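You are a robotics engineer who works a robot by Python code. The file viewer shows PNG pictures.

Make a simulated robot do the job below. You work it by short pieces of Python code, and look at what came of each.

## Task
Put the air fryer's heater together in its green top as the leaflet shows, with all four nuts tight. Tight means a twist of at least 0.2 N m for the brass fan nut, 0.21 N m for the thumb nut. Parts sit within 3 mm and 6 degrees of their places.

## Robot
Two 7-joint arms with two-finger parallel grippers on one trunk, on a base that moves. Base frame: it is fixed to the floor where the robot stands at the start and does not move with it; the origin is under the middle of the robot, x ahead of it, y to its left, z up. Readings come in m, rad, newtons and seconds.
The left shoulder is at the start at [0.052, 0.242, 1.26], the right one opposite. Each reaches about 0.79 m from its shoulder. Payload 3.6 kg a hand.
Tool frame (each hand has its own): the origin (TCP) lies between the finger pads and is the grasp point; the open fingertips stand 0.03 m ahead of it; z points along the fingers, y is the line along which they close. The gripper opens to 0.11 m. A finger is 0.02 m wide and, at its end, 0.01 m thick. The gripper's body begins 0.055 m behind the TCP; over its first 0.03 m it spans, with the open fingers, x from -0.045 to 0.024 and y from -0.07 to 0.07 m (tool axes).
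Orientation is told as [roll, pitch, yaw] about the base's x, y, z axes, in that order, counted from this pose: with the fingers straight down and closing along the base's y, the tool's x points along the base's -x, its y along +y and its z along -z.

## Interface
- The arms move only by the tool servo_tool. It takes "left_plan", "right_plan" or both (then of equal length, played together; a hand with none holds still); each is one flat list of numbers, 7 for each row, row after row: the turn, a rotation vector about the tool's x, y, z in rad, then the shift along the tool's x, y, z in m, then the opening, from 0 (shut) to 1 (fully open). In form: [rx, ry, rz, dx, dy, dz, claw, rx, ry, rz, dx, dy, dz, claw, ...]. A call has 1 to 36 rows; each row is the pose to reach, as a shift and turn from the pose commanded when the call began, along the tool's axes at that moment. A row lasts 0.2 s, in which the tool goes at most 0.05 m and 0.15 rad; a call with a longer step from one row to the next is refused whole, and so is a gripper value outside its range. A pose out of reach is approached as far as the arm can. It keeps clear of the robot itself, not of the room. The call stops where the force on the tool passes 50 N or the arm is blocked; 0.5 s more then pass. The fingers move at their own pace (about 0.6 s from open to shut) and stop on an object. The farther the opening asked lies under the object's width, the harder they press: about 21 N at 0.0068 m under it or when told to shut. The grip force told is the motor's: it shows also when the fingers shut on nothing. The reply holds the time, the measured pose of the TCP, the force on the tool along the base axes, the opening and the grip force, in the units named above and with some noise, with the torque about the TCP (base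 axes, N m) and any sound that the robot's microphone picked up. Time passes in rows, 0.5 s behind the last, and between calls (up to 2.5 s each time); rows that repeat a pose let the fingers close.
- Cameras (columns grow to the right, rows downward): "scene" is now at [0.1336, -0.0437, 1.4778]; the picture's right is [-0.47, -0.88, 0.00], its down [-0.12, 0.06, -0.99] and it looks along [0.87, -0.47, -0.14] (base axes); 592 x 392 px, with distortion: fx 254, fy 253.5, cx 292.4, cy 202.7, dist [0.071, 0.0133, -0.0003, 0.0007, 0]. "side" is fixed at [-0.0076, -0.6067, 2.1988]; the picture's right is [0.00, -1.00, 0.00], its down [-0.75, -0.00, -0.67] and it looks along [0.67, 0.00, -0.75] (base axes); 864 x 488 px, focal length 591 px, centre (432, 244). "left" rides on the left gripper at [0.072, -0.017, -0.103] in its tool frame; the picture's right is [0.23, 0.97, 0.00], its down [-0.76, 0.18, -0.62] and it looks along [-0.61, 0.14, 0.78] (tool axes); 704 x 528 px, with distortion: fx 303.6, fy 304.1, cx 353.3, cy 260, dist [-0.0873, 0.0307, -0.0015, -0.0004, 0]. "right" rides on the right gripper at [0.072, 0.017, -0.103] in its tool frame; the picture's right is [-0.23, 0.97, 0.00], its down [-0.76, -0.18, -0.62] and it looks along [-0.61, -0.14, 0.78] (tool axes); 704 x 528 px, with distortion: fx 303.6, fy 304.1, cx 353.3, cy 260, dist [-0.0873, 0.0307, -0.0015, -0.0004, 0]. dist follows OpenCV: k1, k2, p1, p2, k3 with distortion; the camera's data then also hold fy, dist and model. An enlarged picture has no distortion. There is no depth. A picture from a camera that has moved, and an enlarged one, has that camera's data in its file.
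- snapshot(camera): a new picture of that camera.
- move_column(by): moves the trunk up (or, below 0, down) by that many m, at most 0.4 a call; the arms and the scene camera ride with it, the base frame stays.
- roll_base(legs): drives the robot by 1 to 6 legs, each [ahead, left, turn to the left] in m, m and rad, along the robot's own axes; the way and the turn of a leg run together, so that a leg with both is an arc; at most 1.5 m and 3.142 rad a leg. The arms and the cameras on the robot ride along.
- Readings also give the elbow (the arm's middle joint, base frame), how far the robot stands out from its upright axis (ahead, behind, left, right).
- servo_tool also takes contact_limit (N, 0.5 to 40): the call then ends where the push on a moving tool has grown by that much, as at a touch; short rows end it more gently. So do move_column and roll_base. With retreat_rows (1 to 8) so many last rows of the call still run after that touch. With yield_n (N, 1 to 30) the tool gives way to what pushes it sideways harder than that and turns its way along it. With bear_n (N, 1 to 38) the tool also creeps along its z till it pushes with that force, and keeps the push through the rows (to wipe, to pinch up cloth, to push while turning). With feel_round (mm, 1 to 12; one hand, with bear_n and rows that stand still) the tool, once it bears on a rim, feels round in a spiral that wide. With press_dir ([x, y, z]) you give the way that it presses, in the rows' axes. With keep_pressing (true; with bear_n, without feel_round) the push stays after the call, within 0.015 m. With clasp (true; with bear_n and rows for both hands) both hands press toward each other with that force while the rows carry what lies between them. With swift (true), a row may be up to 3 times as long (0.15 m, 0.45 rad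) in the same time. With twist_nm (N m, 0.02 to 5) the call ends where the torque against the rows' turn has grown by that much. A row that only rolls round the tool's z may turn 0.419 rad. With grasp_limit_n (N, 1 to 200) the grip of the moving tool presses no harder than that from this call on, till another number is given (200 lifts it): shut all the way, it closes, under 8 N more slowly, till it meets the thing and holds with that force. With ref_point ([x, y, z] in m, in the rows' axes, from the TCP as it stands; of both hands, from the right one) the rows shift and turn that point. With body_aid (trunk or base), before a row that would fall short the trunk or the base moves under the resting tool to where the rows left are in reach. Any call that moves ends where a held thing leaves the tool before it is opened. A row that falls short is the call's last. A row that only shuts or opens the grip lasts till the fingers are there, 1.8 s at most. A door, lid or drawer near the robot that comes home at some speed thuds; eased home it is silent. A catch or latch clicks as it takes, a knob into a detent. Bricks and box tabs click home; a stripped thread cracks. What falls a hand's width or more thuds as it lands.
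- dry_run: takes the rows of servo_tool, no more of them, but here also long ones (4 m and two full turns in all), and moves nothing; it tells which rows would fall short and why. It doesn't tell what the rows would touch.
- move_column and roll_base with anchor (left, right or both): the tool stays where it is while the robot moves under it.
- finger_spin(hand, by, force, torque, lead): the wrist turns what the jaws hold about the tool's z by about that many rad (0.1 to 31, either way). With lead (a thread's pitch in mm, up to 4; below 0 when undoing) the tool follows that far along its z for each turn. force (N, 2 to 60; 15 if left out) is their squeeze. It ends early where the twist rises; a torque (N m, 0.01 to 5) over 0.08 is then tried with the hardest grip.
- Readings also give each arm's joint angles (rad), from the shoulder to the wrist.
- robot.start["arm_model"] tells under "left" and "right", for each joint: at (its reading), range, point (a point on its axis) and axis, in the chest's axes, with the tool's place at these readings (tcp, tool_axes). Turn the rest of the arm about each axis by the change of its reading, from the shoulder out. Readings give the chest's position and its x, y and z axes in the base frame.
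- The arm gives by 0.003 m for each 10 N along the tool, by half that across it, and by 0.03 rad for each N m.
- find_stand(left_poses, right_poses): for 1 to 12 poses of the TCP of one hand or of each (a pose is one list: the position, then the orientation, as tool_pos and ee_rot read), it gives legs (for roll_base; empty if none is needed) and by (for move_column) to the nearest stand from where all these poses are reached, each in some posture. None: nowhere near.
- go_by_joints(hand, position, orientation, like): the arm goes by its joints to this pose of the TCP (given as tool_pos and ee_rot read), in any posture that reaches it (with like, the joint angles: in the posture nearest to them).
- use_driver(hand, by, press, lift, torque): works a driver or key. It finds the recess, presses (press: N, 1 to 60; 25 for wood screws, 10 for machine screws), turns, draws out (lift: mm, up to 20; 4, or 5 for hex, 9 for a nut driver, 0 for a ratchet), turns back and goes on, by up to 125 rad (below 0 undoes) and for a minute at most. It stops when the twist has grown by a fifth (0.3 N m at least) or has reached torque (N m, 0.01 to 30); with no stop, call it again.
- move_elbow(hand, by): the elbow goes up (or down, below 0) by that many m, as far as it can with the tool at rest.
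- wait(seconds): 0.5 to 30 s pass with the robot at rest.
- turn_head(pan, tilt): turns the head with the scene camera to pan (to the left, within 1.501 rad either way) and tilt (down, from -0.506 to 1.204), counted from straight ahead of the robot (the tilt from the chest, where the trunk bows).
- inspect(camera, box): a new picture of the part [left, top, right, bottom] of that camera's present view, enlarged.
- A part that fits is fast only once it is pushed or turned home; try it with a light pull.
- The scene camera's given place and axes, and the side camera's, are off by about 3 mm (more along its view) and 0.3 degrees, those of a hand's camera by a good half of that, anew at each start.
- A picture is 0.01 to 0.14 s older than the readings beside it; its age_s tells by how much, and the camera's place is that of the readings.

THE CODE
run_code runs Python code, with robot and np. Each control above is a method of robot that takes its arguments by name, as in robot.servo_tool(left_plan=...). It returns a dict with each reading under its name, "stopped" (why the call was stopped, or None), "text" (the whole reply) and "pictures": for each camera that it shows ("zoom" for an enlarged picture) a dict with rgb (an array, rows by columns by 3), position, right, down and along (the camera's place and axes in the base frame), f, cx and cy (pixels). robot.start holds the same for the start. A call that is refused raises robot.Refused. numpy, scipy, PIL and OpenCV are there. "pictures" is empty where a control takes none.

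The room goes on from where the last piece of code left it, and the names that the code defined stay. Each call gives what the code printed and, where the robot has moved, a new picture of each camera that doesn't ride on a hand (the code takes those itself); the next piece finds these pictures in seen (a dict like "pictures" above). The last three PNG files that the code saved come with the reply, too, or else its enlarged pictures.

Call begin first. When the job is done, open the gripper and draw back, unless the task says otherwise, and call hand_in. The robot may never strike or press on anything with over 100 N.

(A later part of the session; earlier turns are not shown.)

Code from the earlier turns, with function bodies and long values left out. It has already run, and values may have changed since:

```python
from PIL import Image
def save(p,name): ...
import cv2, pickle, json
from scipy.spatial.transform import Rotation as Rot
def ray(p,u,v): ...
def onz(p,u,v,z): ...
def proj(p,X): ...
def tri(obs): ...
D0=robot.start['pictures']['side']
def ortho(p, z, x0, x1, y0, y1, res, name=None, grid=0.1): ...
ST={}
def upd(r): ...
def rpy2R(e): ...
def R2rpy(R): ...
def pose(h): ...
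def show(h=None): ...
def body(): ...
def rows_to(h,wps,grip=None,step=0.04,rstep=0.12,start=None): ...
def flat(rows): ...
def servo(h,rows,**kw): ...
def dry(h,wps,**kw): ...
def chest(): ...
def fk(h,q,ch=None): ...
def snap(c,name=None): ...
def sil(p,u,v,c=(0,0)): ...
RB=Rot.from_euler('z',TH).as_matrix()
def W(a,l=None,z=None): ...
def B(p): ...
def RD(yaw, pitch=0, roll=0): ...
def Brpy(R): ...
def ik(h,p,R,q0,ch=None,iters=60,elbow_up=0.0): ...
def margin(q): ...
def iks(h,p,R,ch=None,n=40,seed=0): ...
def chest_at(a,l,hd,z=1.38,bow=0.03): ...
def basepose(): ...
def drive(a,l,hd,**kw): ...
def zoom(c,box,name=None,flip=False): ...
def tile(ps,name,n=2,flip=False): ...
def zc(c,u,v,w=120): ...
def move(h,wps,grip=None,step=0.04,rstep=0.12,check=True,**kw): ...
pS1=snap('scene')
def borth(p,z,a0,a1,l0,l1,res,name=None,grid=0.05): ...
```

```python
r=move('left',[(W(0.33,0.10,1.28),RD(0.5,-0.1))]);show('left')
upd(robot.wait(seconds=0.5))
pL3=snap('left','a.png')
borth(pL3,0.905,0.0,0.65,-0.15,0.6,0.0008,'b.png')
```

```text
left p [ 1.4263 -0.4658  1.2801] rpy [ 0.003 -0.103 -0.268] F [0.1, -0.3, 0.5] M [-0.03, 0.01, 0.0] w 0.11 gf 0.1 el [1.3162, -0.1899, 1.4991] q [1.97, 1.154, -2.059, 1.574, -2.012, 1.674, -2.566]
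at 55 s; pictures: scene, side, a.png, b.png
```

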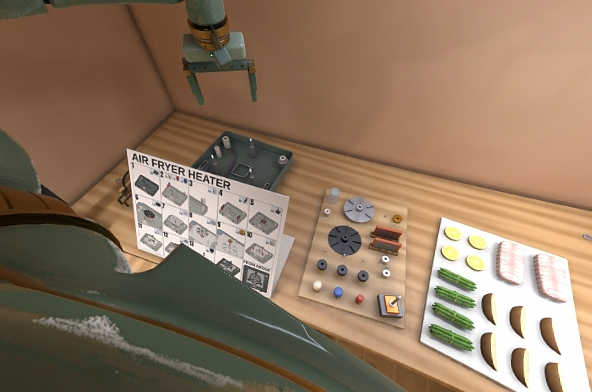

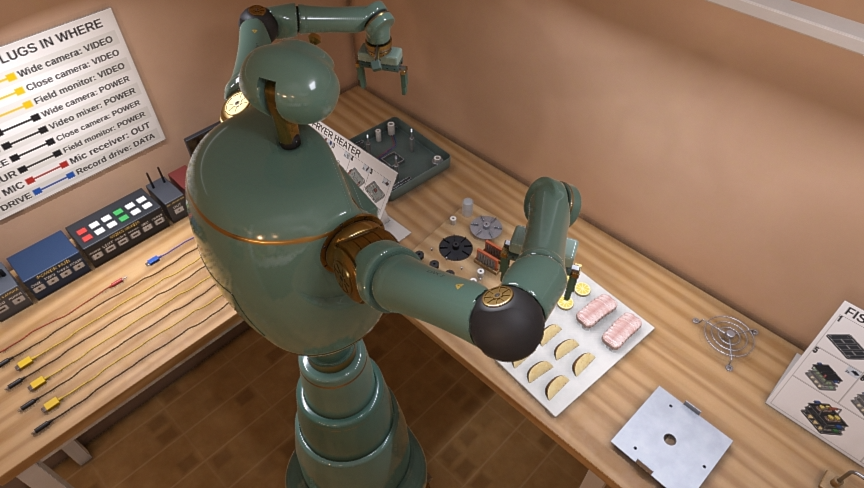

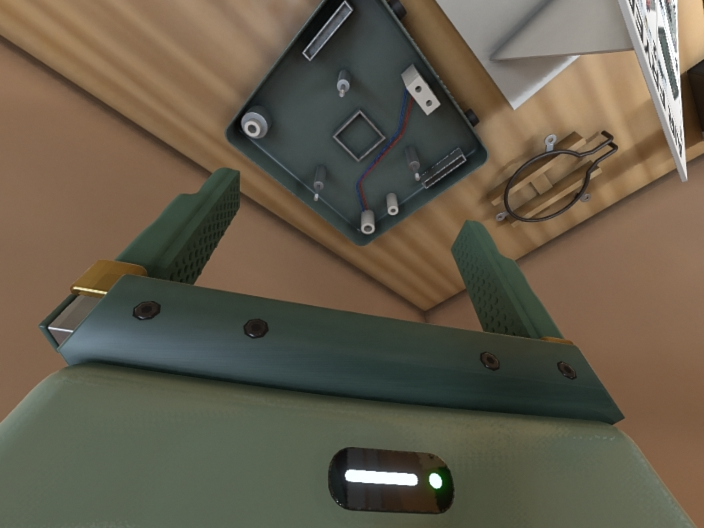

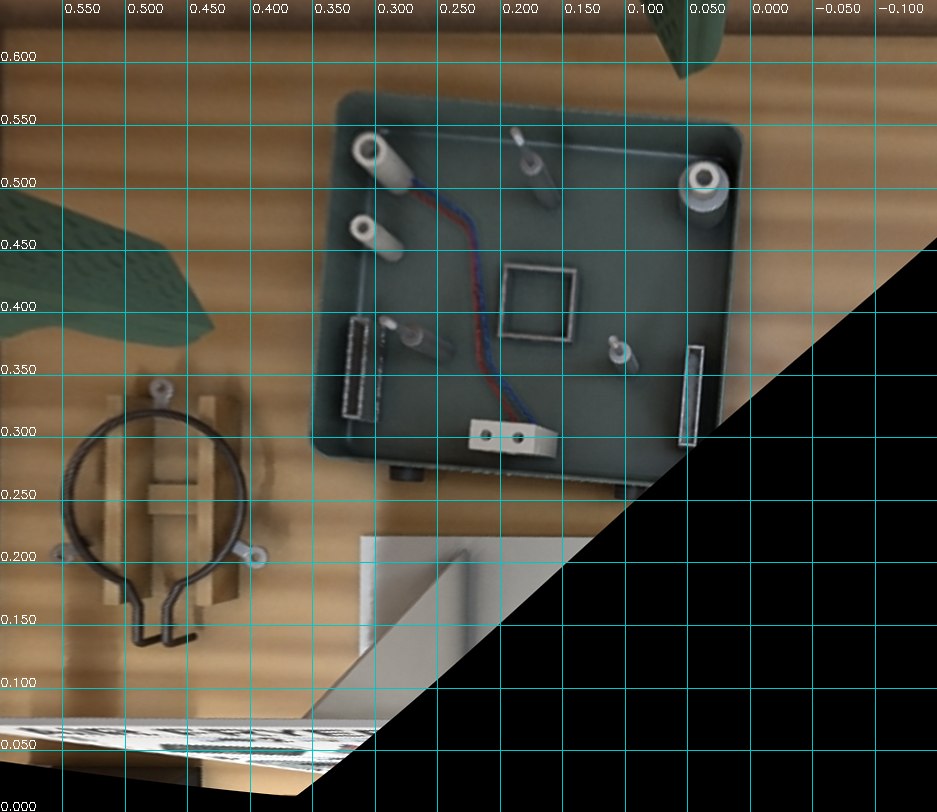

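```python
zr=zoom('right',[380,0,704,200],'a.png')
pR=snap('right')
borth(pR,0.0,-0.6,0.3,-0.7,0.3,0.0012,'b.png',0.1)
zoom('side',[270,330,470,488],'c.png')
print(basepose())
```

```text
[-0.2139 -0.2444 -0.203 ]
at 55 s; pictures: a.png, b.png, c.png
```

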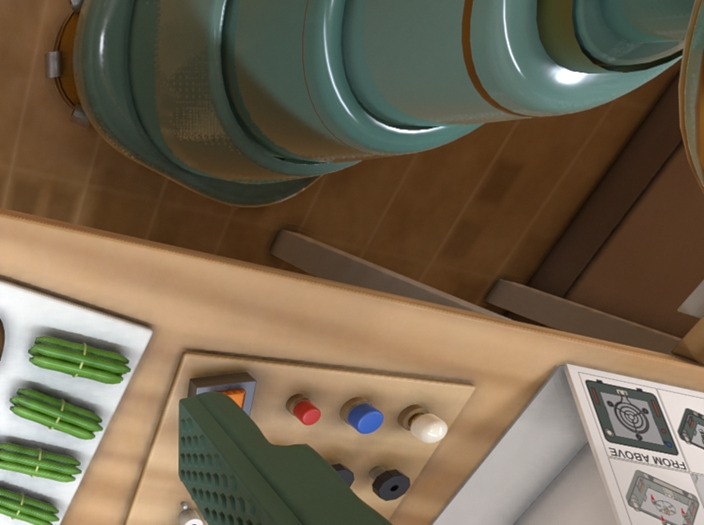

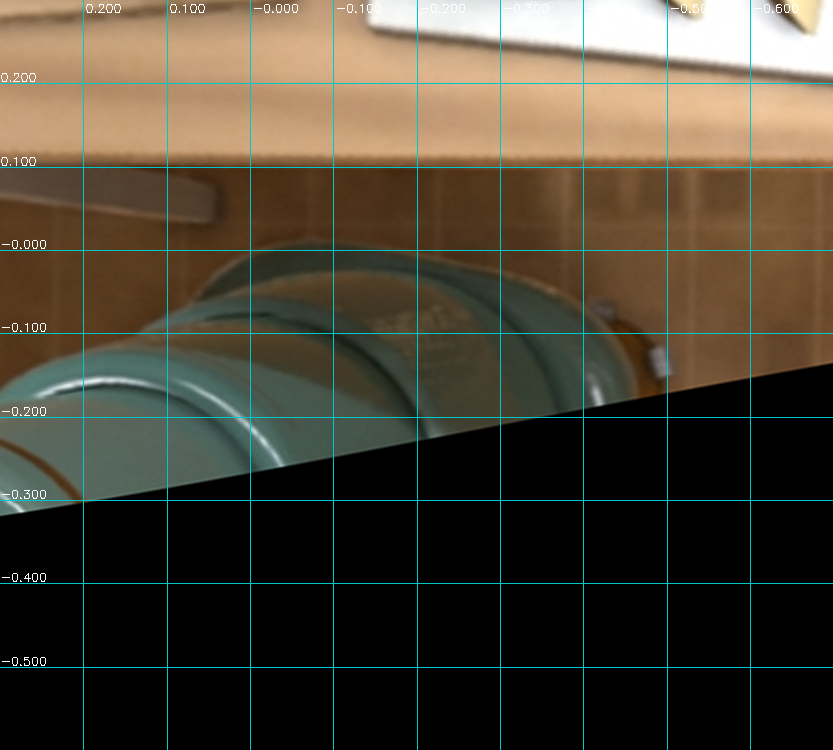

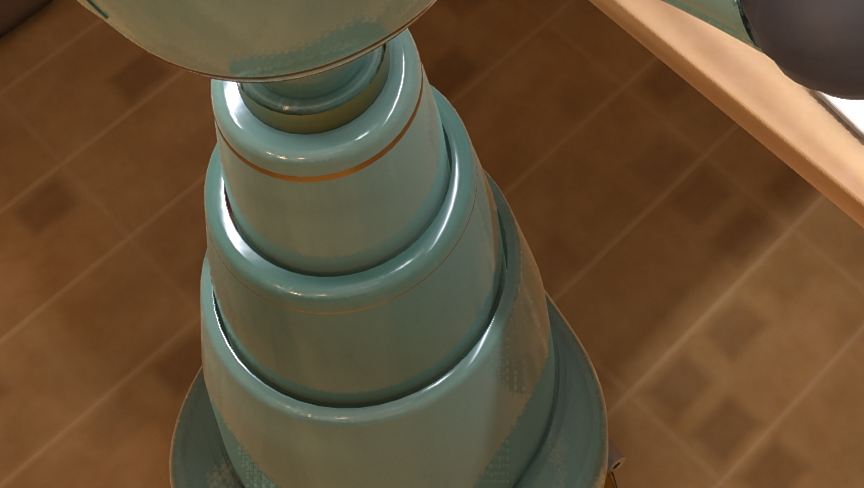

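```python
_t=np.linspace(0,1,15);_l=np.linspace(-0.11,0.305,30)
LEAF=np.array([[0.03+0.15*t,l,0.905+0.275*t] for t in _t for l in _l]+[[0.22-0.04*t,l,0.905+0.2*t] for t in _t for l in _l])
def segd(P,a,b):
    d=b-a;t=np.clip((P-a)@d/(d@d),0,1);return np.linalg.norm(P-a-t[:,None]*d,axis=1).min()
def clear(h,q,ch=None):
    t,R,pts,ax=fk(h,q,ch);P=B(pts);T=B(t)
    cam=B(t+R@np.array([0.075,0,-0.11]))
    return np.array([segd(LEAF,P[1],P[3])-0.055,segd(LEAF,P[3],P[5])-0.055,segd(LEAF,P[5],T)-0.08,segd(LEAF,cam,cam+1e-4)-0.035])
TG={'blue':(0.50,0.275,0.985),'bulb':(0.485,0.04,0.96),'fL':(0.35,0.285,0.95),'fR':(0.33,0.045,0.95),'ctr':(0.40,0.165,0.94),'post':(0.49,0.155,1.0),'heat':(0.245,0.44,0.95),'bluehi':(0.50,0.275,1.08)}
q0=ST['left_joint angles']
for st in [(-0.16,-0.18,-0.6,1.34),(-0.145,-0.16,-0.85,1.34),(-0.145,-0.16,-0.85,1.40),(-0.145,-0.16,-0.85,1.30)]:
    ch=chest_at(*st,bow={1.34:0.048,1.40:0.024,1.30:0.066}[st[3]]);print(st)
    for n,t in TG.items():
        q,ok=ik('left',W(*t),RD(1.57),q0,ch,100)
        print(' ',n,ok,q.round(2),'clr',clear('left',q,ch).round(3),'el',B(fk('left',q,ch)[2][3]).round(2))
```

```text
(-0.16, -0.18, -0.6, 1.34)
  blue True [ 1.47  1.29 -2.36  0.63 -1.1   1.22 -2.18] clr [0.078 0.09  0.21  0.277] el [0.26 0.18 1.3 ]
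  bulb True [ 1.43  1.22 -1.98  1.28 -1.78  1.17 -1.25] clr [0.08  0.099 0.191 0.257] el [0.27 0.16 1.3 ]
  fL True [ 2.01  1.99 -2.41  1.44 -2.04  1.28 -1.78] clr [ 0.074 -0.01   0.056  0.123] el [0.1  0.29 1.28]
  fR True [ 1.54  1.54 -2.2   1.96 -2.18  1.09 -0.73] clr [0.087 0.047 0.037 0.103] el [0.21 0.24 1.32]
  ctr True [ 1.62  1.59 -2.3   1.52 -1.79  0.99 -1.32] clr [0.086 0.059 0.103 0.17 ] el [0.2  0.25 1.32]
  post True [ 1.61  1.41 -2.11  1.19 -1.7   1.25 -1.6 ] clr [0.092 0.1   0.203 0.27 ] el [0.24 0.21 1.32]
  heat True [ 2.14  2.32 -2.13  1.12 -2.26  1.52 -2.48] clr [0.116 0.022 0.059 0.046] el [0.01 0.29 1.23]
  bluehi True [ 1.97  1.49 -2.29  0.86 -1.76  1.56 -2.1 ] clr [0.103 0.108 0.229 0.285] el [0.22 0.23 1.34]
(-0.145, -0.16, -0.85, 1.34)
  blue True [ 2.25  2.01 -2.31  0.97 -2.16  1.55 -2.11] clr [0.033 0.034 0.21  0.277] el [0.23 0.22 1.26]
  bulb True [ 1.68  1.64 -2.27  1.55 -1.86  1.1  -1.11] clr [0.094 0.127 0.191 0.257] el [0.3  0.18 1.32]
  fL True [ 2.02  2.5  -2.13  1.55 -2.33  1.51 -1.98] clr [ 0.062 -0.037  0.056  0.123] el [0.08 0.27 1.23]
  fR True [ 1.78  2.03 -2.42  2.13 -2.39  1.22 -0.8 ] clr [0.064 0.035 0.037 0.103] el [0.2  0.25 1.3 ]
  ctr True [ 1.97  2.2  -2.35  1.69 -2.23  1.32 -1.46] clr [0.03  0.009 0.103 0.17 ] el [0.16 0.26 1.26]
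  post True [ 2.04  1.98 -2.25  1.44 -2.14  1.5  -1.62] clr [0.055 0.056 0.203 0.27 ] el [0.23 0.23 1.28]
  heat False [ 1.8   2.55 -2.17  1.11 -1.82  1.24 -2.49] clr [0.109 0.014 0.059 0.047] el [0.05 0.28 1.28]
  bluehi True [ 2.18  2.06 -1.91  1.13 -2.52  1.97 -2.26] clr [0.038 0.038 0.229 0.285] el [0.21 0.24 1.27]
(-0.145, -0.16, -0.85, 1.4)
  blue True [ 2.67  2.08 -2.55  0.75 -2.36  1.52 -2.2 ] clr [0.049 0.049 0.21  0.277] el [0.24 0.2  1.27]
  bulb True [ 1.41  1.44 -2.29  1.38 -1.57  0.8  -1.08] clr [0.149 0.173 0.191 0.257] el [0.32 0.14 1.37]
  fL True [ 2.07  2.43 -2.34  1.39 -2.24  1.29 -1.9 ] clr [ 0.075 -0.008  0.056  0.123] el [0.1  0.26 1.28]
  fR True [ 1.55  1.7  -2.55  1.96 -2.31  0.77 -0.39] clr [0.15  0.082 0.037 0.103] el [0.27 0.2  1.38]
  ctr True [ 1.51  1.75 -2.55  1.52 -1.6   0.59 -1.19] clr [0.151 0.113 0.104 0.17 ] el [0.26 0.21 1.38]
  post True [ 1.91  1.77 -2.55  1.3  -1.72  1.07 -1.5 ] clr [0.14  0.142 0.204 0.27 ] el [0.26 0.21 1.36]
  heat False [ 2.03  2.55 -2.2   0.93 -2.01  1.26 -2.55] clr [0.102 0.009 0.059 0.047] el [0.06 0.27 1.28]
  bluehi True [ 2.22  2.03 -2.16  1.04 -2.31  1.71 -2.14] clr [0.089 0.089 0.229 0.285] el [0.22 0.23 1.32]
(-0.145, -0.16, -0.85, 1.3)
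  blue True [ 2.21  2.06 -2.1   1.06 -2.32  1.73 -2.16] clr [-0.002 -0.     0.21   0.277] el [0.22 0.23 1.22]
  bulb True [ 1.83  1.77 -2.2   1.65 -2.02  1.33 -1.19] clr [0.05  0.08  0.191 0.257] el [0.28 0.2  1.27]
  fL True [ 2.01  2.54 -1.99  1.62 -2.39  1.67 -2.05] clr [ 0.054 -0.05   0.056  0.123] el [0.07 0.26 1.2 ]
  fR True [ 1.84  2.17 -2.28  2.23 -2.43  1.46 -0.97] clr [ 0.015 -0.005  0.037  0.103] el [0.17 0.26 1.25]
  ctr True [ 1.99  2.29 -2.19  1.78 -2.33  1.53 -1.57] clr [-0.    -0.031  0.103  0.17 ] el [0.14 0.26 1.22]
  post True [ 2.08  2.04 -2.1   1.51 -2.29  1.72 -1.72] clr [0.009 0.01  0.203 0.27 ] el [0.22 0.23 1.23]
  heat False [ 1.66  2.55 -2.14  1.19 -1.7   1.24 -2.48] clr [0.107 0.013 0.059 0.048] el [0.05 0.28 1.28]
  bluehi True [ 2.13  2.05 -1.76  1.16 -2.61  2.12 -2.34] clr [0.011 0.012 0.229 0.285] el [0.22 0.24 1.24]
at 55 s; pictures: none, as the robot has not moved
```

```python
def stat(h='left'):
    p,R=pose(h);q=ST[h+'_joint angles']
    print(h,'B',B(p),'rpy',Brpy(R).round(3),'F',(np.array(ST[h+'_contact_force'])@RB).round(1),'w',ST[h+'_grip_width'],'gf',ST[h+'_grip_force'],'q',np.round(q,2),'clr',clear(h,q).round(3),'chz',ST['chest position'][2])
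r=drive(-0.20,-0.23,-0.7);stat()
r=drive(-0.165,-0.19,-0.7);stat();body()
r=upd(robot.turn_head(pan=1.0,tilt=0.95))
```

```text
drive None [-0.1979 -0.2375 -0.69  ]
left B [ 0.4442 -0.1854  1.2812] rpy [ 0.005 -0.105  0.003] F [ 0.7 -0.7  0. ] w 0.11 gf 0.1 q [ 1.97  1.15 -2.06  1.58 -2.01  1.67 -2.56] clr [0.251 0.278 0.211 0.244] chz 1.4571
drive None [-0.1615 -0.1873 -0.699 ]
left B [ 0.483  -0.1378  1.2791] rpy [ 0.003 -0.101 -0.006] F [ 0.6  0.5 -1. ] w 0.11 gf 0.1 q [ 1.97  1.15 -2.06  1.57 -2.01  1.67 -2.56] clr [0.244 0.288 0.238 0.261] chz 1.4572
base [0.8718, -0.335, -1.461] chest [0.8751, -0.3374, 1.4572] [0.1058, -0.9943, -0.011] travel [-0.571, 0.192] out [0.513, 0.326, 0.586, 0.597] t 59.7
at 61 s; pictures: scene, side
```

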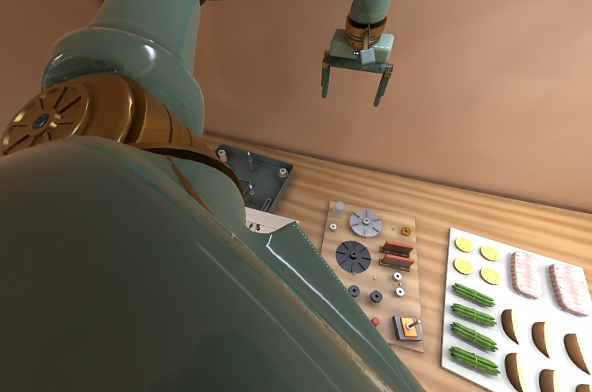

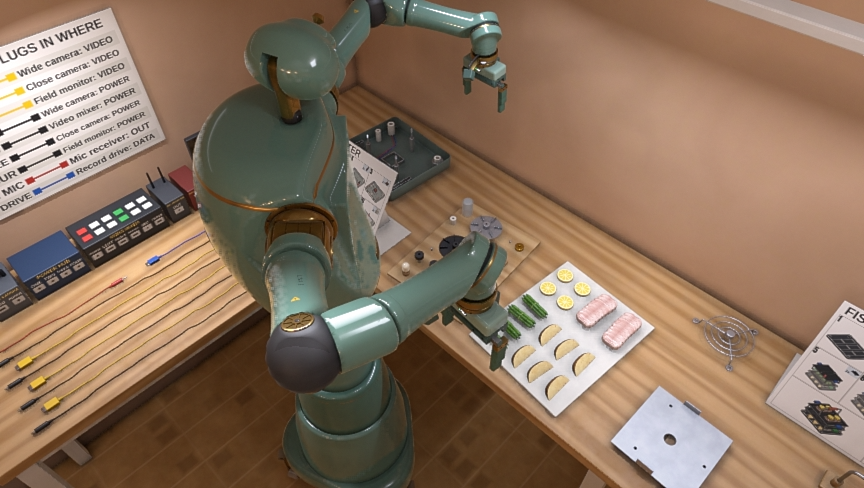

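```python
def go(h,p,yaw=None,pitch=0,roll=0,via=[],**kw):
    R=pose(h)[1] if yaw is None else RD(yaw,pitch,roll)
    return move(h,list(via)+[(W(p),R)],**kw)
r=go('left',(0.25,-0.32,1.15),0,-0.15);stat()
upd(robot.wait(seconds=0.5))
pB1=snap('left','a.png')
borth(pB1,0.91,0.0,0.5,-0.5,-0.1,0.0005,'b.png')
```

```text
left B [ 0.2483 -0.3215  1.1498] rpy [-0.002 -0.154  0.002] F [-0.9  0.1 -0.5] w 0.11 gf 0.0 q [ 1.58  0.62 -1.96  1.95 -2.31  1.52 -1.47] clr [0.216 0.188 0.139 0.187] chz 1.4581
at 64 s; pictures: scene, side, a.png, b.png
```

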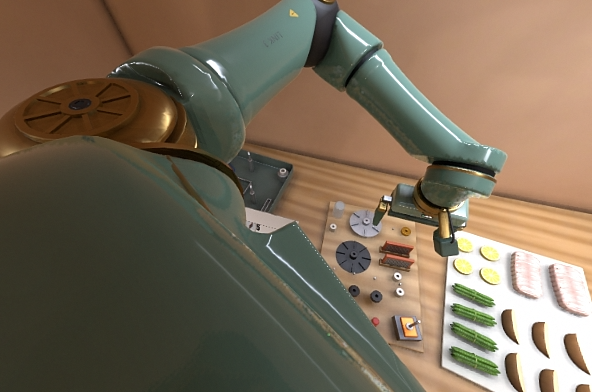

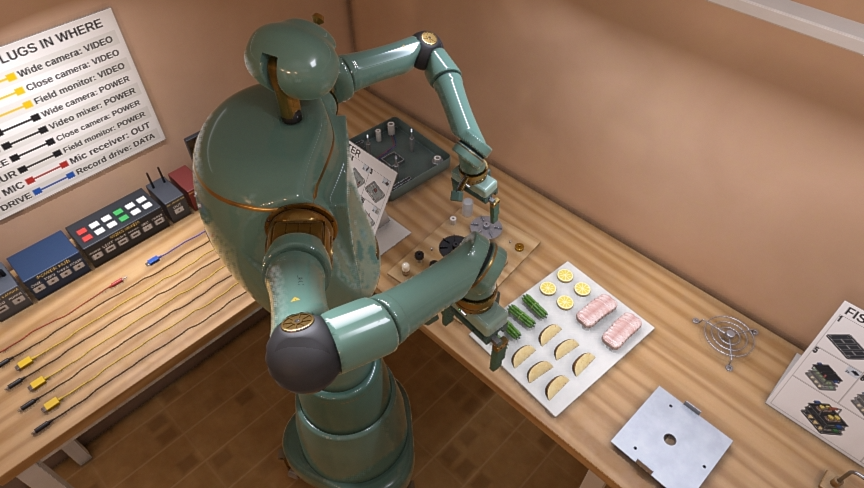

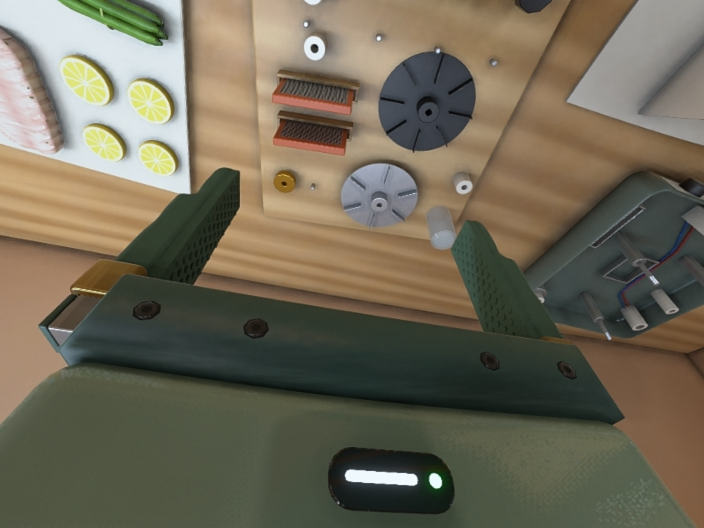

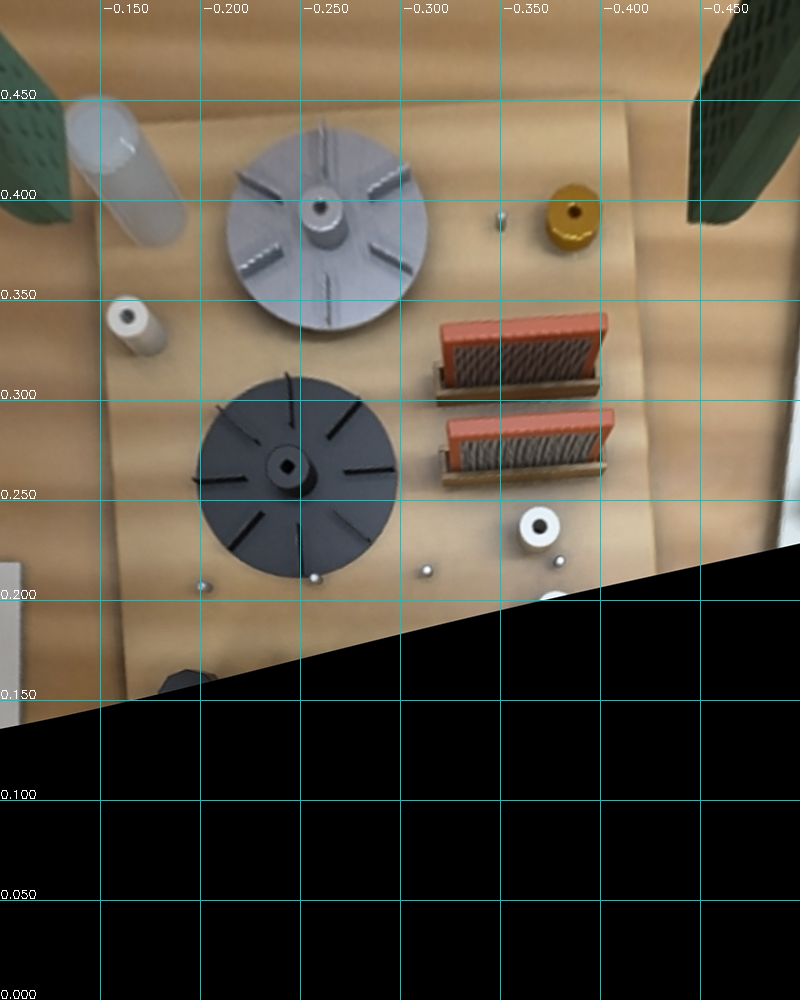

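```python
for i in range(4):
    r=upd(robot.wait(seconds=0.5));p=snap('left');t,R=pose('left')
    print(p['position'],p['along'],p['right'],'|',t,ST['left_ee_rot'],R.T@(p['position']-t),R.T@p['along'],R.T@p['right'])
z=zc('left',380,200,117);print({k:v for k,v in z.items() if k!='rgb'},z['rgb'].shape)
print(r['text'][:200])
```

```text
[ 1.0023 -0.6664  1.241 ] [ 0.6169 -0.3943 -0.6811] [ 0.5096  0.8596 -0.0362] | [ 1.0756 -0.7151  1.1498] [-0.002, -0.154, -0.76] [ 0.0717 -0.0154 -0.1034] [-0.6058  0.1408  0.783 ] [ 0.2257  0.9741 -0.0004]
[ 1.0023 -0.6664  1.241 ] [ 0.6169 -0.3944 -0.6811] [ 0.5096  0.8596 -0.0362] | [ 1.0755 -0.7151  1.1498] [-0.002, -0.154, -0.76] [ 0.0716 -0.0153 -0.1034] [-0.6059  0.1407  0.783 ] [ 0.2257  0.9741 -0.0004]
[ 1.0023 -0.6664  1.241 ] [ 0.6169 -0.3944 -0.6811] [ 0.5096  0.8596 -0.0361] | [ 1.0755 -0.7151  1.1498] [-0.002, -0.154, -0.76] [ 0.0716 -0.0153 -0.1034] [-0.6059  0.1407  0.783 ] [ 0.2257  0.9741 -0.0005]
[ 1.0023 -0.6664  1.241 ] [ 0.6169 -0.3944 -0.6811] [ 0.5096  0.8596 -0.0361] | [ 1.0756 -0.7151  1.1498] [-0.002, -0.154, -0.76] [ 0.0717 -0.0154 -0.1034] [-0.6059  0.1407  0.783 ] [ 0.2257  0.9741 -0.0005]
{'position': array([ 1.0023, -0.6664,  1.241 ]), 'right': array([ 0.5096,  0.8596, -0.0361]), 'down': array([ 0.5997, -0.3248,  0.7314]), 'along': array([ 0.6169, -0.3944, -0.6811]), 'f': 1787.4, 'cx': 191.7, 'cy': 619.6, 'age_s': 0.092} (525, 704, 3)
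time_s: 66.4
left_tool_pos: [1.0756, -0.7151, 1.1498]
left_ee_rot: [-0.002, -0.154, -0.76]
left_contact_force: [0.5, 0.3, -0.8]
left_mean force: [-0.14, 0.37, 0.33]
left_moment: [-0.03, -0.03, -0.02]
at 66 s; pictures: scene, side, 113_zoom.png
```

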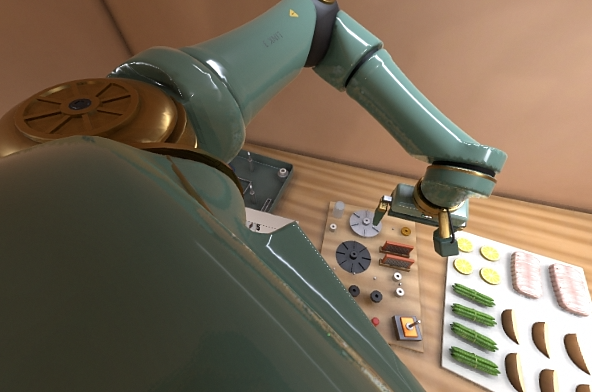

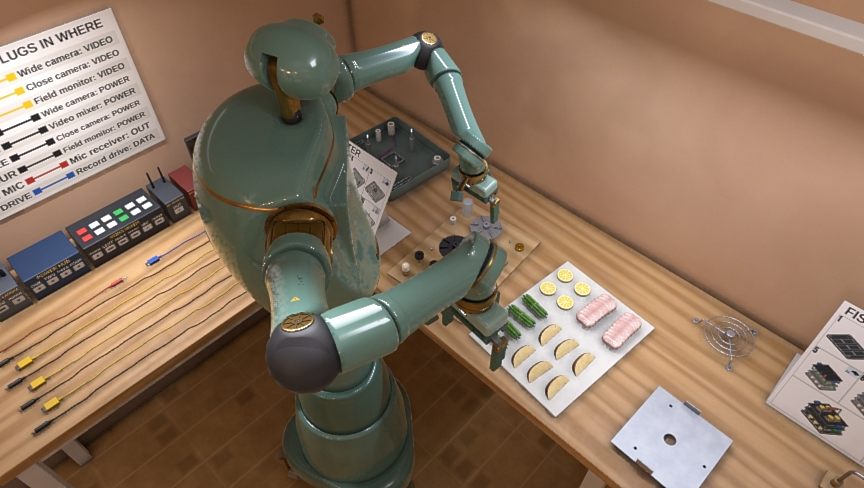

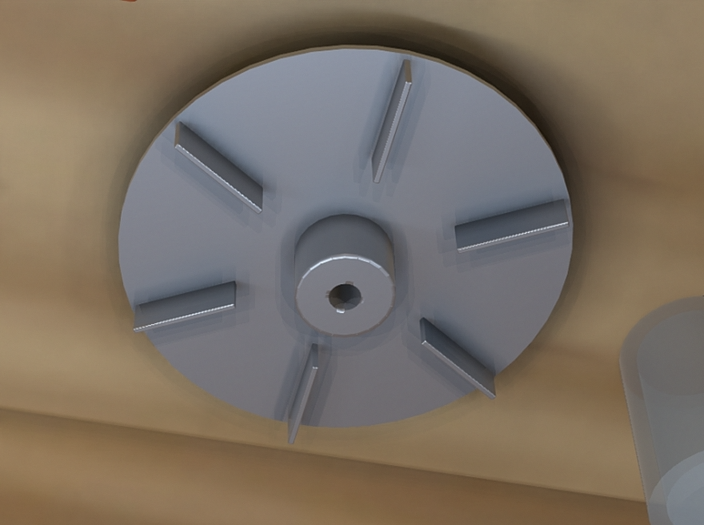

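```python
def settle(s=0.5): return upd(robot.wait(seconds=s))
def zat(c,X,w=118,p=None):
    """zoom on bench point X"""
    p=p or snap(c);u,v=proj(p,W(X))[0];H,Wd=p['rgb'].shape[:2];hh=w*H/Wd
    if not(5<u<Wd-5 and 5<v<H-5): return None
    u=np.clip(u,w/2,Wd-w/2);v=np.clip(v,hh/2,H-hh/2)
    z=zoom(c,[u-w/2,v-hh/2,u+w/2,v+hh/2]);z['cam']=c
    if c in('left','right'): z['tool']=pose(c)
    return z
FE={'gfan':(0.385,-0.264,0.935),'brass':(0.387,-0.385,0.922),'sp1':(0.33,-0.176,0.93),'sp2':(0.233,-0.368,0.93),'bfan':(0.26,-0.25,0.935)}
CAL=[]
def grab():
    settle();p=snap('left');d={}
    for n,X in FE.items():
        u,v=proj(p,W(X))[0]
        if v<265 and 10<u<694 and v>10: d[n]=zat('left',X,118,p)
    CAL.append(d);print(list(d))
grab()
for P,yaw,pi in [((0.30,-0.30,1.06),0,-0.1),((0.30,-0.29,1.10),1.1,0),((0.30,-0.29,1.10),2.2,-0.1),((0.32,-0.29,1.08),3.14,0),((0.32,-0.30,1.12),4.0,-0.1),((0.31,-0.29,1.03),2.0,0),((0.30,-0.28,1.06),-0.8,0)]:
    try:
        if abs(((yaw-Brpy(pose('left')[1])[2])+np.pi)%(2*np.pi)-np.pi)>2.5: go('left',P,0.6)
        go('left',P,yaw,pi);stat();grab()
    except Exception as e: print(e)
```

```text
['gfan', 'brass', 'sp1', 'sp2', 'bfan']
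left B [ 0.2978 -0.3001  1.0609] rpy [ 0.005 -0.098  0.   ] F [ 0.6 -0.3 -0.1] w 0.11 gf 0.0 q [ 1.39  0.66 -1.99  1.7  -2.28  1.3  -1.62] clr [0.185 0.141 0.138 0.158] chz 1.4581
['gfan', 'brass', 'sp1', 'bfan']
left B [ 0.3024 -0.2898  1.1002] rpy [0.002 0.003 1.099] F [-0.4 -0.5 -0.5] w 0.11 gf 0.1 q [ 1.32  0.78 -1.76  1.75 -2.25  1.47 -0.73] clr [0.181 0.156 0.134 0.227] chz 1.4581
['gfan', 'brass', 'sp1', 'bfan']
left B [ 0.2997 -0.2906  1.1003] rpy [-0.004 -0.097  2.2  ] F [0.2 0.7 1.1] w 0.11 gf 0.1 q [ 1.22  0.73 -1.61  1.67 -2.31  1.68  0.22] clr [0.164 0.152 0.134 0.267] chz 1.4581
['gfan', 'sp1', 'sp2', 'bfan']
left B [ 0.3218 -0.2897  1.0808] rpy [ 0.     0.    -3.138] F [ 1.3 -0.3  0. ] w 0.11 gf 0.0 q [ 1.05  0.76 -1.42  1.65 -2.47  1.65  1.1 ] clr [0.137 0.129 0.143 0.245] chz 1.4581
['gfan', 'brass', 'sp1', 'sp2', 'bfan']
left B [ 0.3185 -0.2993  1.1191] rpy [-0.004 -0.098 -2.282] F [ 0.2 -0.9 -0.1] w 0.11 gf 0.1 q [ 0.97  0.77 -1.2   1.69 -2.49  1.78  1.85] clr [0.128 0.134 0.153 0.2  ] chz 1.4581
['gfan', 'brass', 'sp2', 'bfan']
left B [ 0.3108 -0.2911  1.031 ] rpy [0.001 0.007 2.003] F [ 0.1  0.2 -0.3] w 0.11 gf 0.1 q [ 1.09  0.71 -1.63  1.56 -2.37  1.42  0.1 ] clr [0.136 0.112 0.133 0.263] chz 1.4581
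['gfan', 'sp1', 'sp2', 'bfan']
left B [ 0.2987 -0.2816  1.0596] rpy [-0.001 -0.005 -0.792] F [-1.2 -1.4  0.1] w 0.11 gf 0.1 q [ 1.46  0.7  -2.09  1.7  -2.09  1.16 -2.46] clr [0.196 0.144 0.122 0.099] chz 1.4581
['gfan', 'sp1', 'sp2', 'bfan']
at 90 s; pictures: scene, side, 178_zoom.png, 179_zoom.png, 180_zoom.png
```

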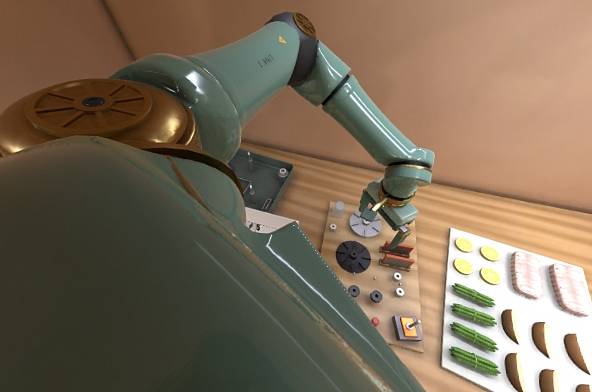

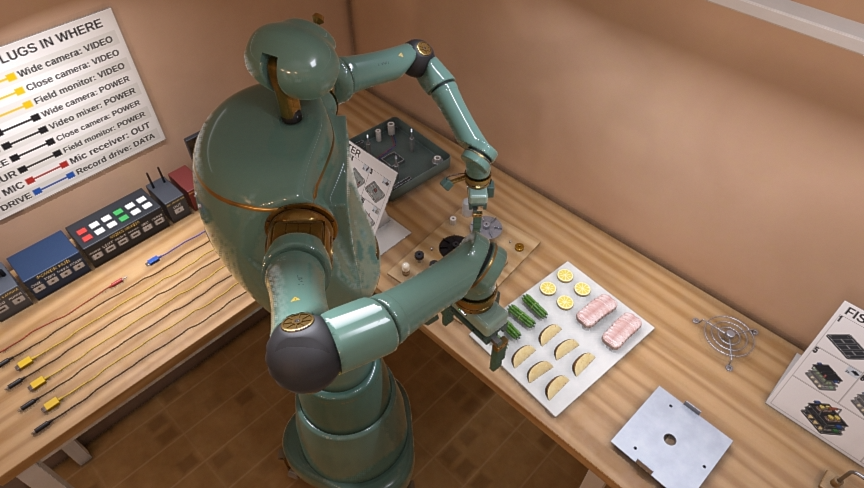

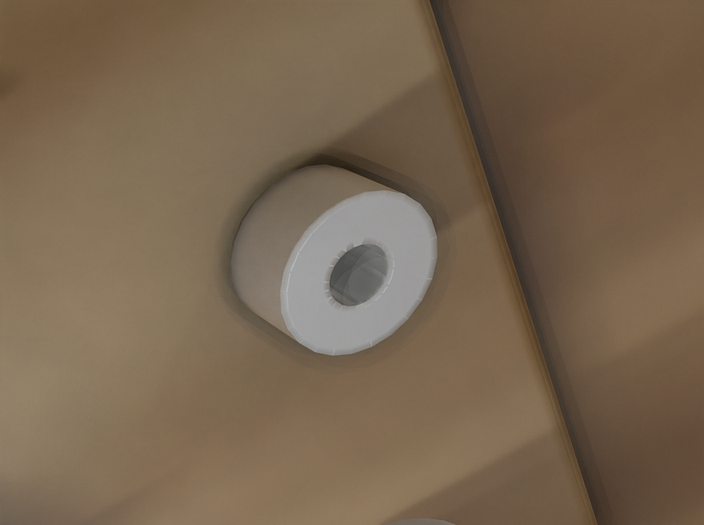

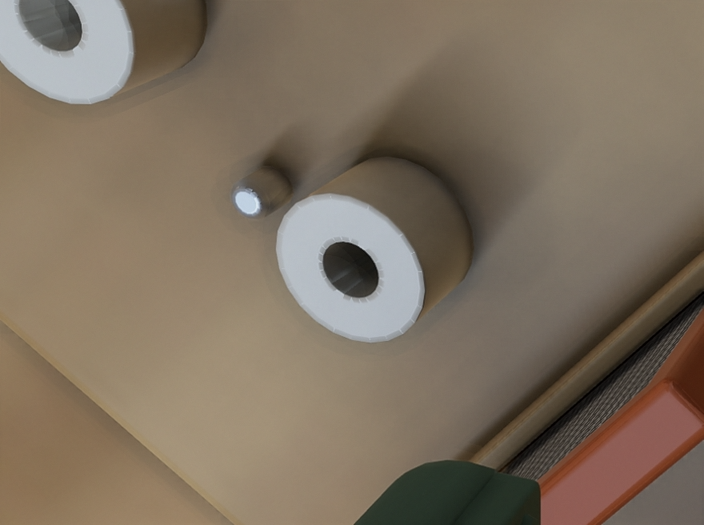

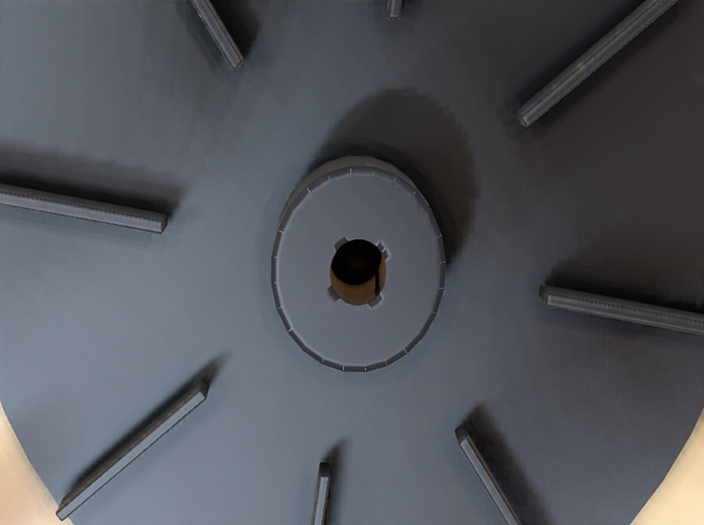

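```python
from scipy import ndimage as ndi, optimize as opt
def patch(p,X,half=0.015,res=0.0001):
    n=int(round(half/res));g=(np.arange(2*n+1)-n)*res
    A,L=np.meshgrid(X[0]-g,X[1]-g,indexing='ij')
    uv=proj(p,W(np.stack([A.ravel(),L.ravel(),np.full(A.size,X[2])],1))).reshape(2*n+1,2*n+1,2).astype(np.float32)
    return cv2.remap(p['rgb'],uv[...,0],uv[...,1],cv2.INTER_LINEAR)
def fitc(p,X,r0,r1,search=0.004,res=0.0001,half=None):
    half=half or max(0.012,r1+search+0.002)
    im=patch(p,X,half,res);n=im.shape[0]//2
    f=ndi.gaussian_filter(im.astype(float),(1.0,1.0,0))
    gy=np.stack([ndi.sobel(f[...,k],0) for k in range(3)],-1);gx=np.stack([ndi.sobel(f[...,k],1) for k in range(3)],-1)
    th=np.linspace(0,2*np.pi,72,endpoint=False);c,s=np.cos(th),np.sin(th)
    def sc(x):
        yy=x[0]+x[2]*s;xx=x[1]+x[2]*c
        g=np.stack([ndi.map_coordinates(gy[...,k],[yy,xx],order=1)*s+ndi.map_coordinates(gx[...,k],[yy,xx],order=1)*c for k in range(3)])
        return -np.sqrt(np.linalg.norm(g,axis=0)).mean()
    S=int(search/res);best=(0,None);d=np.arange(-S,S+1,2)
    DY,DX=np.meshgrid(d,d,indexing='ij')
    for r in np.arange(r0/res,r1/res+0.1,1.5):
        yy=np.round(n+DY[...,None]+r*s).astype(int);xx=np.round(n+DX[...,None]+r*c).astype(int)
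        v=np.sqrt(np.linalg.norm(gy[yy,xx]*s[:,None]+gx[yy,xx]*c[:,None],axis=-1)).mean(-1)
        k=np.unravel_index(v.argmax(),v.shape)
        if v[k]>best[0]: best=(v[k],[n+DY[k],n+DX[k],r])
    x0=np.array(best[1],float)
    x=opt.minimize(sc,x0,method='Nelder-Mead',options=dict(initial_simplex=np.vstack([x0,x0+np.eye(3)]),xatol=0.05,fatol=1e-4)).x
    vis=im.copy()
    for t in th[::2]: cv2.circle(vis,(int(round(x[1]+x[2]*np.cos(t))),int(round(x[0]+x[2]*np.sin(t)))),0,(255,0,0),-1)
    cv2.drawMarker(vis,(int(round(x[1])),int(round(x[0]))),(255,0,0),cv2.MARKER_CROSS,8)
    return np.array([X[0]-(x[0]-n)*res,X[1]-(x[1]-n)*res,X[2]]),x[2]*res,vis
OBS=[];vis=[]
for n,X in FE.items():
    for i,d in enumerate(CAL):
        if d.get(n) is not None:
            c,rr,v=fitc(d[n],X,0.0025,0.0042,0.006,half=0.013)
            OBS.append([n,i,proj(d[n],W(c))[0]]);cv2.putText(v,'%s %d %.1f'%(n,i,rr*1000),(2,14),0,0.5,(255,255,0),1);vis.append(v[::1,::1])
tile(vis,'a.png',6)
```

```text
at 90 s; pictures: a.png
```

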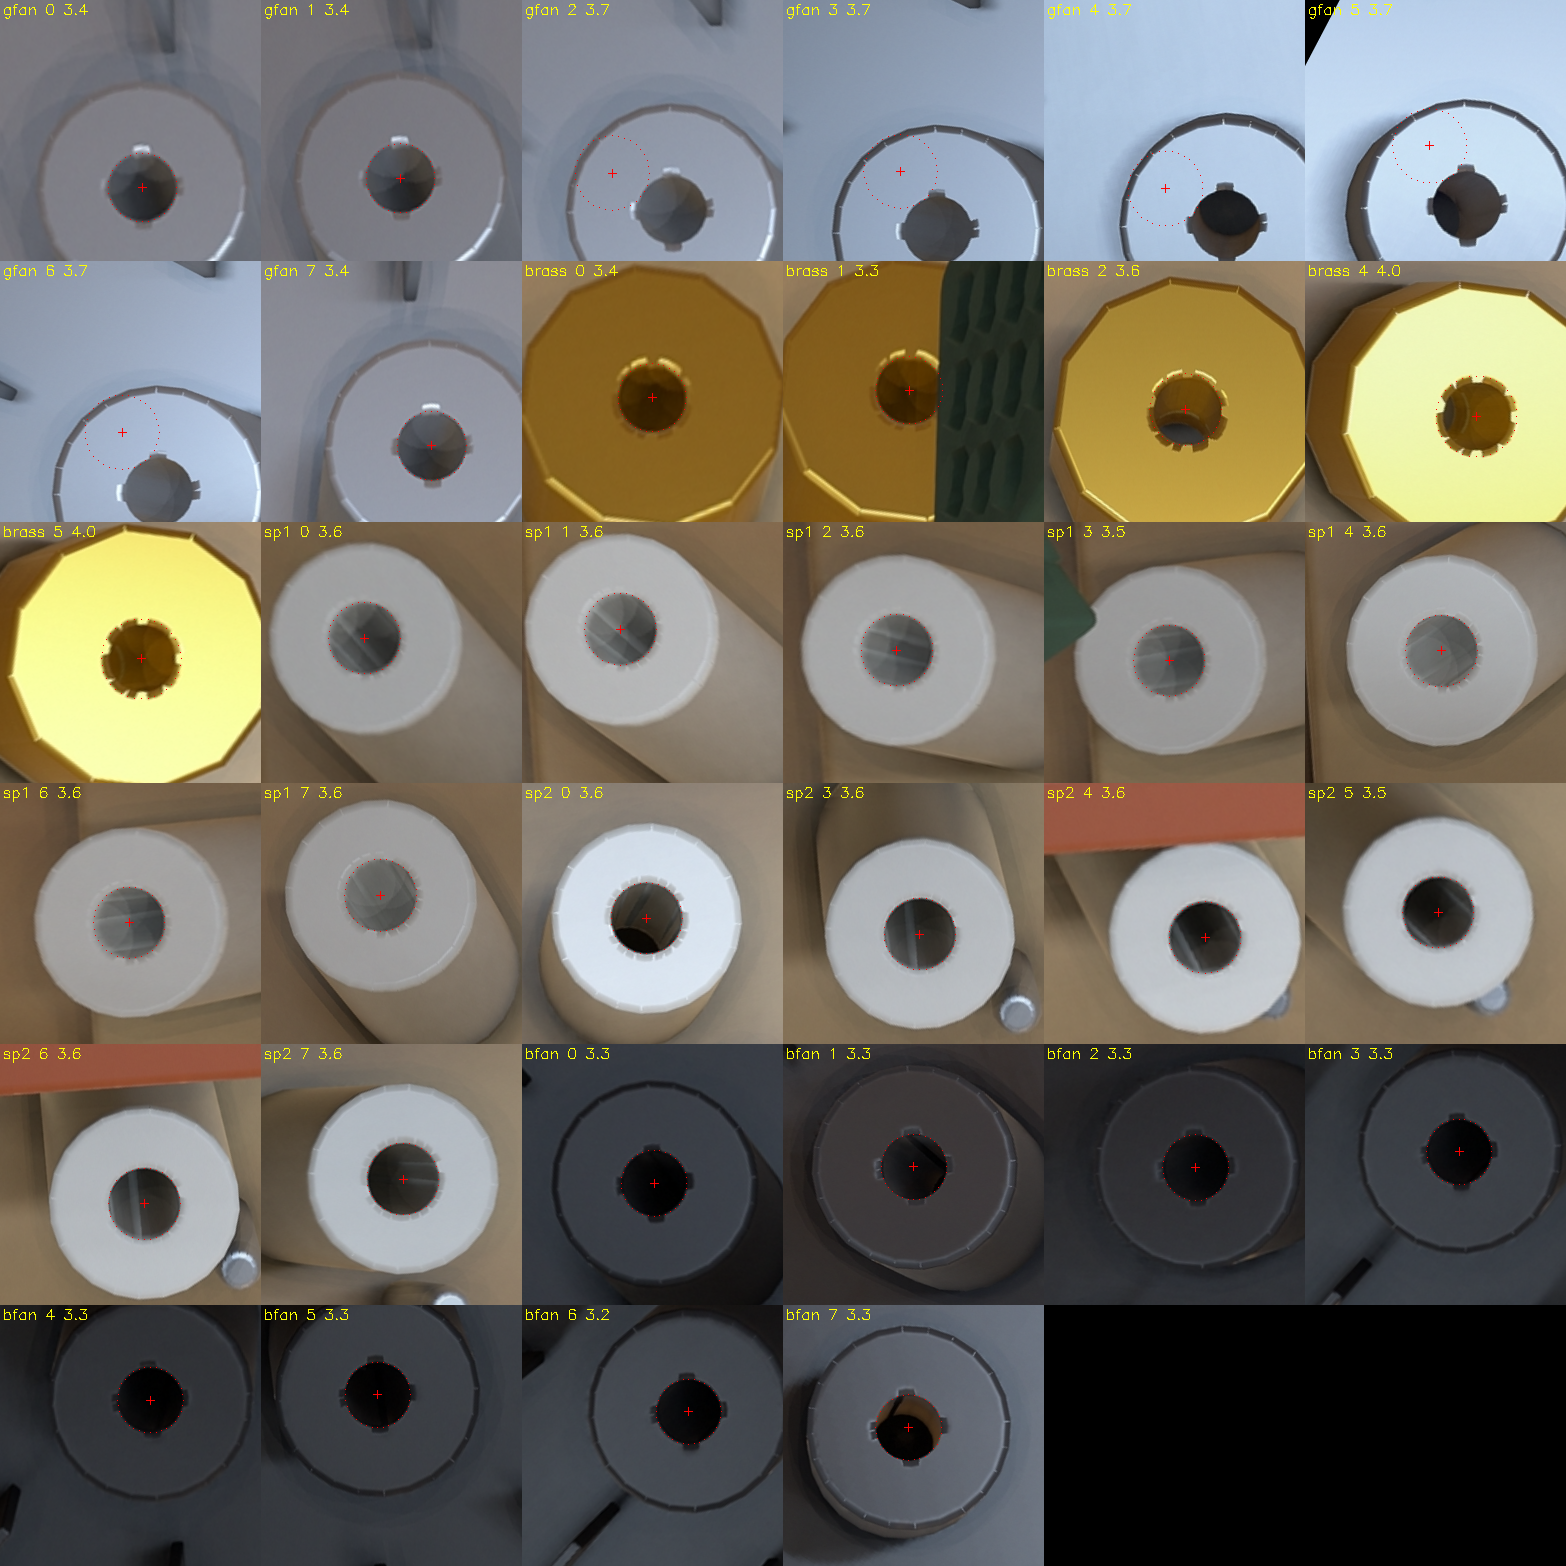

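```python
FE['gfan']=(0.378,-0.267,0.937)
OBS=[o for o in OBS if o[0]!='gfan']
for i,d in enumerate(CAL):
    c,rr,v=fitc(d['gfan'],FE['gfan'],0.003,0.0036,0.005,half=0.013);OBS.append(['gfan',i,proj(d['gfan'],W(c))[0]])
def corr(p,x):
    q=dict(p);C=np.stack([p['right'],p['down'],p['along']],1)
    u,s,vt=np.linalg.svd(C);C=u@vt
    q['position']=np.array(p['position'])+C@x[:3];C2=C@Rot.from_rotvec(x[3:6]).as_matrix()
    q['right'],q['down'],q['along']=C2[:,0],C2[:,1],C2[:,2];return q
names=list(FE)
def resid(x,prior=True):
    out=[]
    for n,i,uv in OBS:
        k=names.index(n);out+=list((proj(corr(CAL[i][n],x),W(x[6+3*k:9+3*k]))[0]-uv)/1.0)
    if prior: out+=list(x[:3]/0.002)+list(x[3:6]/0.003)
    return np.array(out)
x0=np.r_[np.zeros(6),np.ravel([FE[n] for n in names])]
s=opt.least_squares(resid,x0,x_scale=0.001,loss='soft_l1')
print(s.x[:6]*1000);print(dict(zip(names,s.x[6:].reshape(-1,3))))
rr=resid(s.x,False).reshape(-1,2);print(rr.std(),np.abs(rr).max())
print(np.sqrt(np.diag(np.linalg.inv(s.jac.T@s.jac)))[:9]*1000)
for o,e in zip(OBS,rr): print(o[0],o[1],e.round(1),end='; ')
CX={'left':s.x[:6].copy(),'right':np.zeros(6),'scene':np.zeros(6),'side':np.zeros(6)}
```

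```text
[-0.577   1.3466 -2.1886 -2.6883 -3.9492  4.1319]
{'gfan': array([ 0.3756, -0.2683,  0.9441]), 'brass': array([ 0.384 , -0.386 ,  0.9291]), 'sp1': array([ 0.3309, -0.1768,  0.9361]), 'sp2': array([ 0.232 , -0.3678,  0.9356]), 'bfan': array([ 0.2613, -0.25  ,  0.9339])}
4.318843575782808 20.468813760615603
[0.4189 0.5841 1.2358 1.7003 1.7958 2.2917 0.1861 0.2266 1.3554]
brass 0 [-0.3  2. ]; brass 1 [-7.8 -0.6]; brass 2 [2.  0.4]; brass 4 [-1.1 -5.1]; brass 5 [ 0.3 11.4]; sp1 0 [-2.9 -0.9]; sp1 1 [-2.6 -5.4]; sp1 2 [ 3.1 -2.4]; sp1 3 [-0.9 -0.7]; sp1 4 [-0.4  1. ]; sp1 6 [-3.2  3.8]; sp1 7 [3.3 0.6]; sp2 0 [0.3 0.3]; sp2 3 [ 5.2 -0.6]; sp2 4 [-2.4 -4.4]; sp2 5 [0.4 8. ]; sp2 6 [1.1 0.6]; sp2 7 [ 4.2 -0.6]; bfan 0 [-0.9  0.8]; bfan 1 [-0.4 -7.5]; bfan 2 [ 2.9 -0. ]; bfan 3 [ 1.5 -0.2]; bfan 4 [-1.3 -1.9]; bfan 5 [ 3.1 13.3]; bfan 6 [-1.7  2.9]; bfan 7 [ 5.  -0.1]; gfan 0 [-0.9 -0.5]; gfan 1 [-2.9 -3.5]; gfan 2 [ 4.3 -0. ]; gfan 3 [-0.2 -4.1]; gfan 4 [-1.4  0.2]; gfan 5 [ 0.6 20.5]; gfan 6 [-5.5  2.3]; gfan 7 [3.7 0. ];
at 90 s; pictures: none, as the robot has not moved
```

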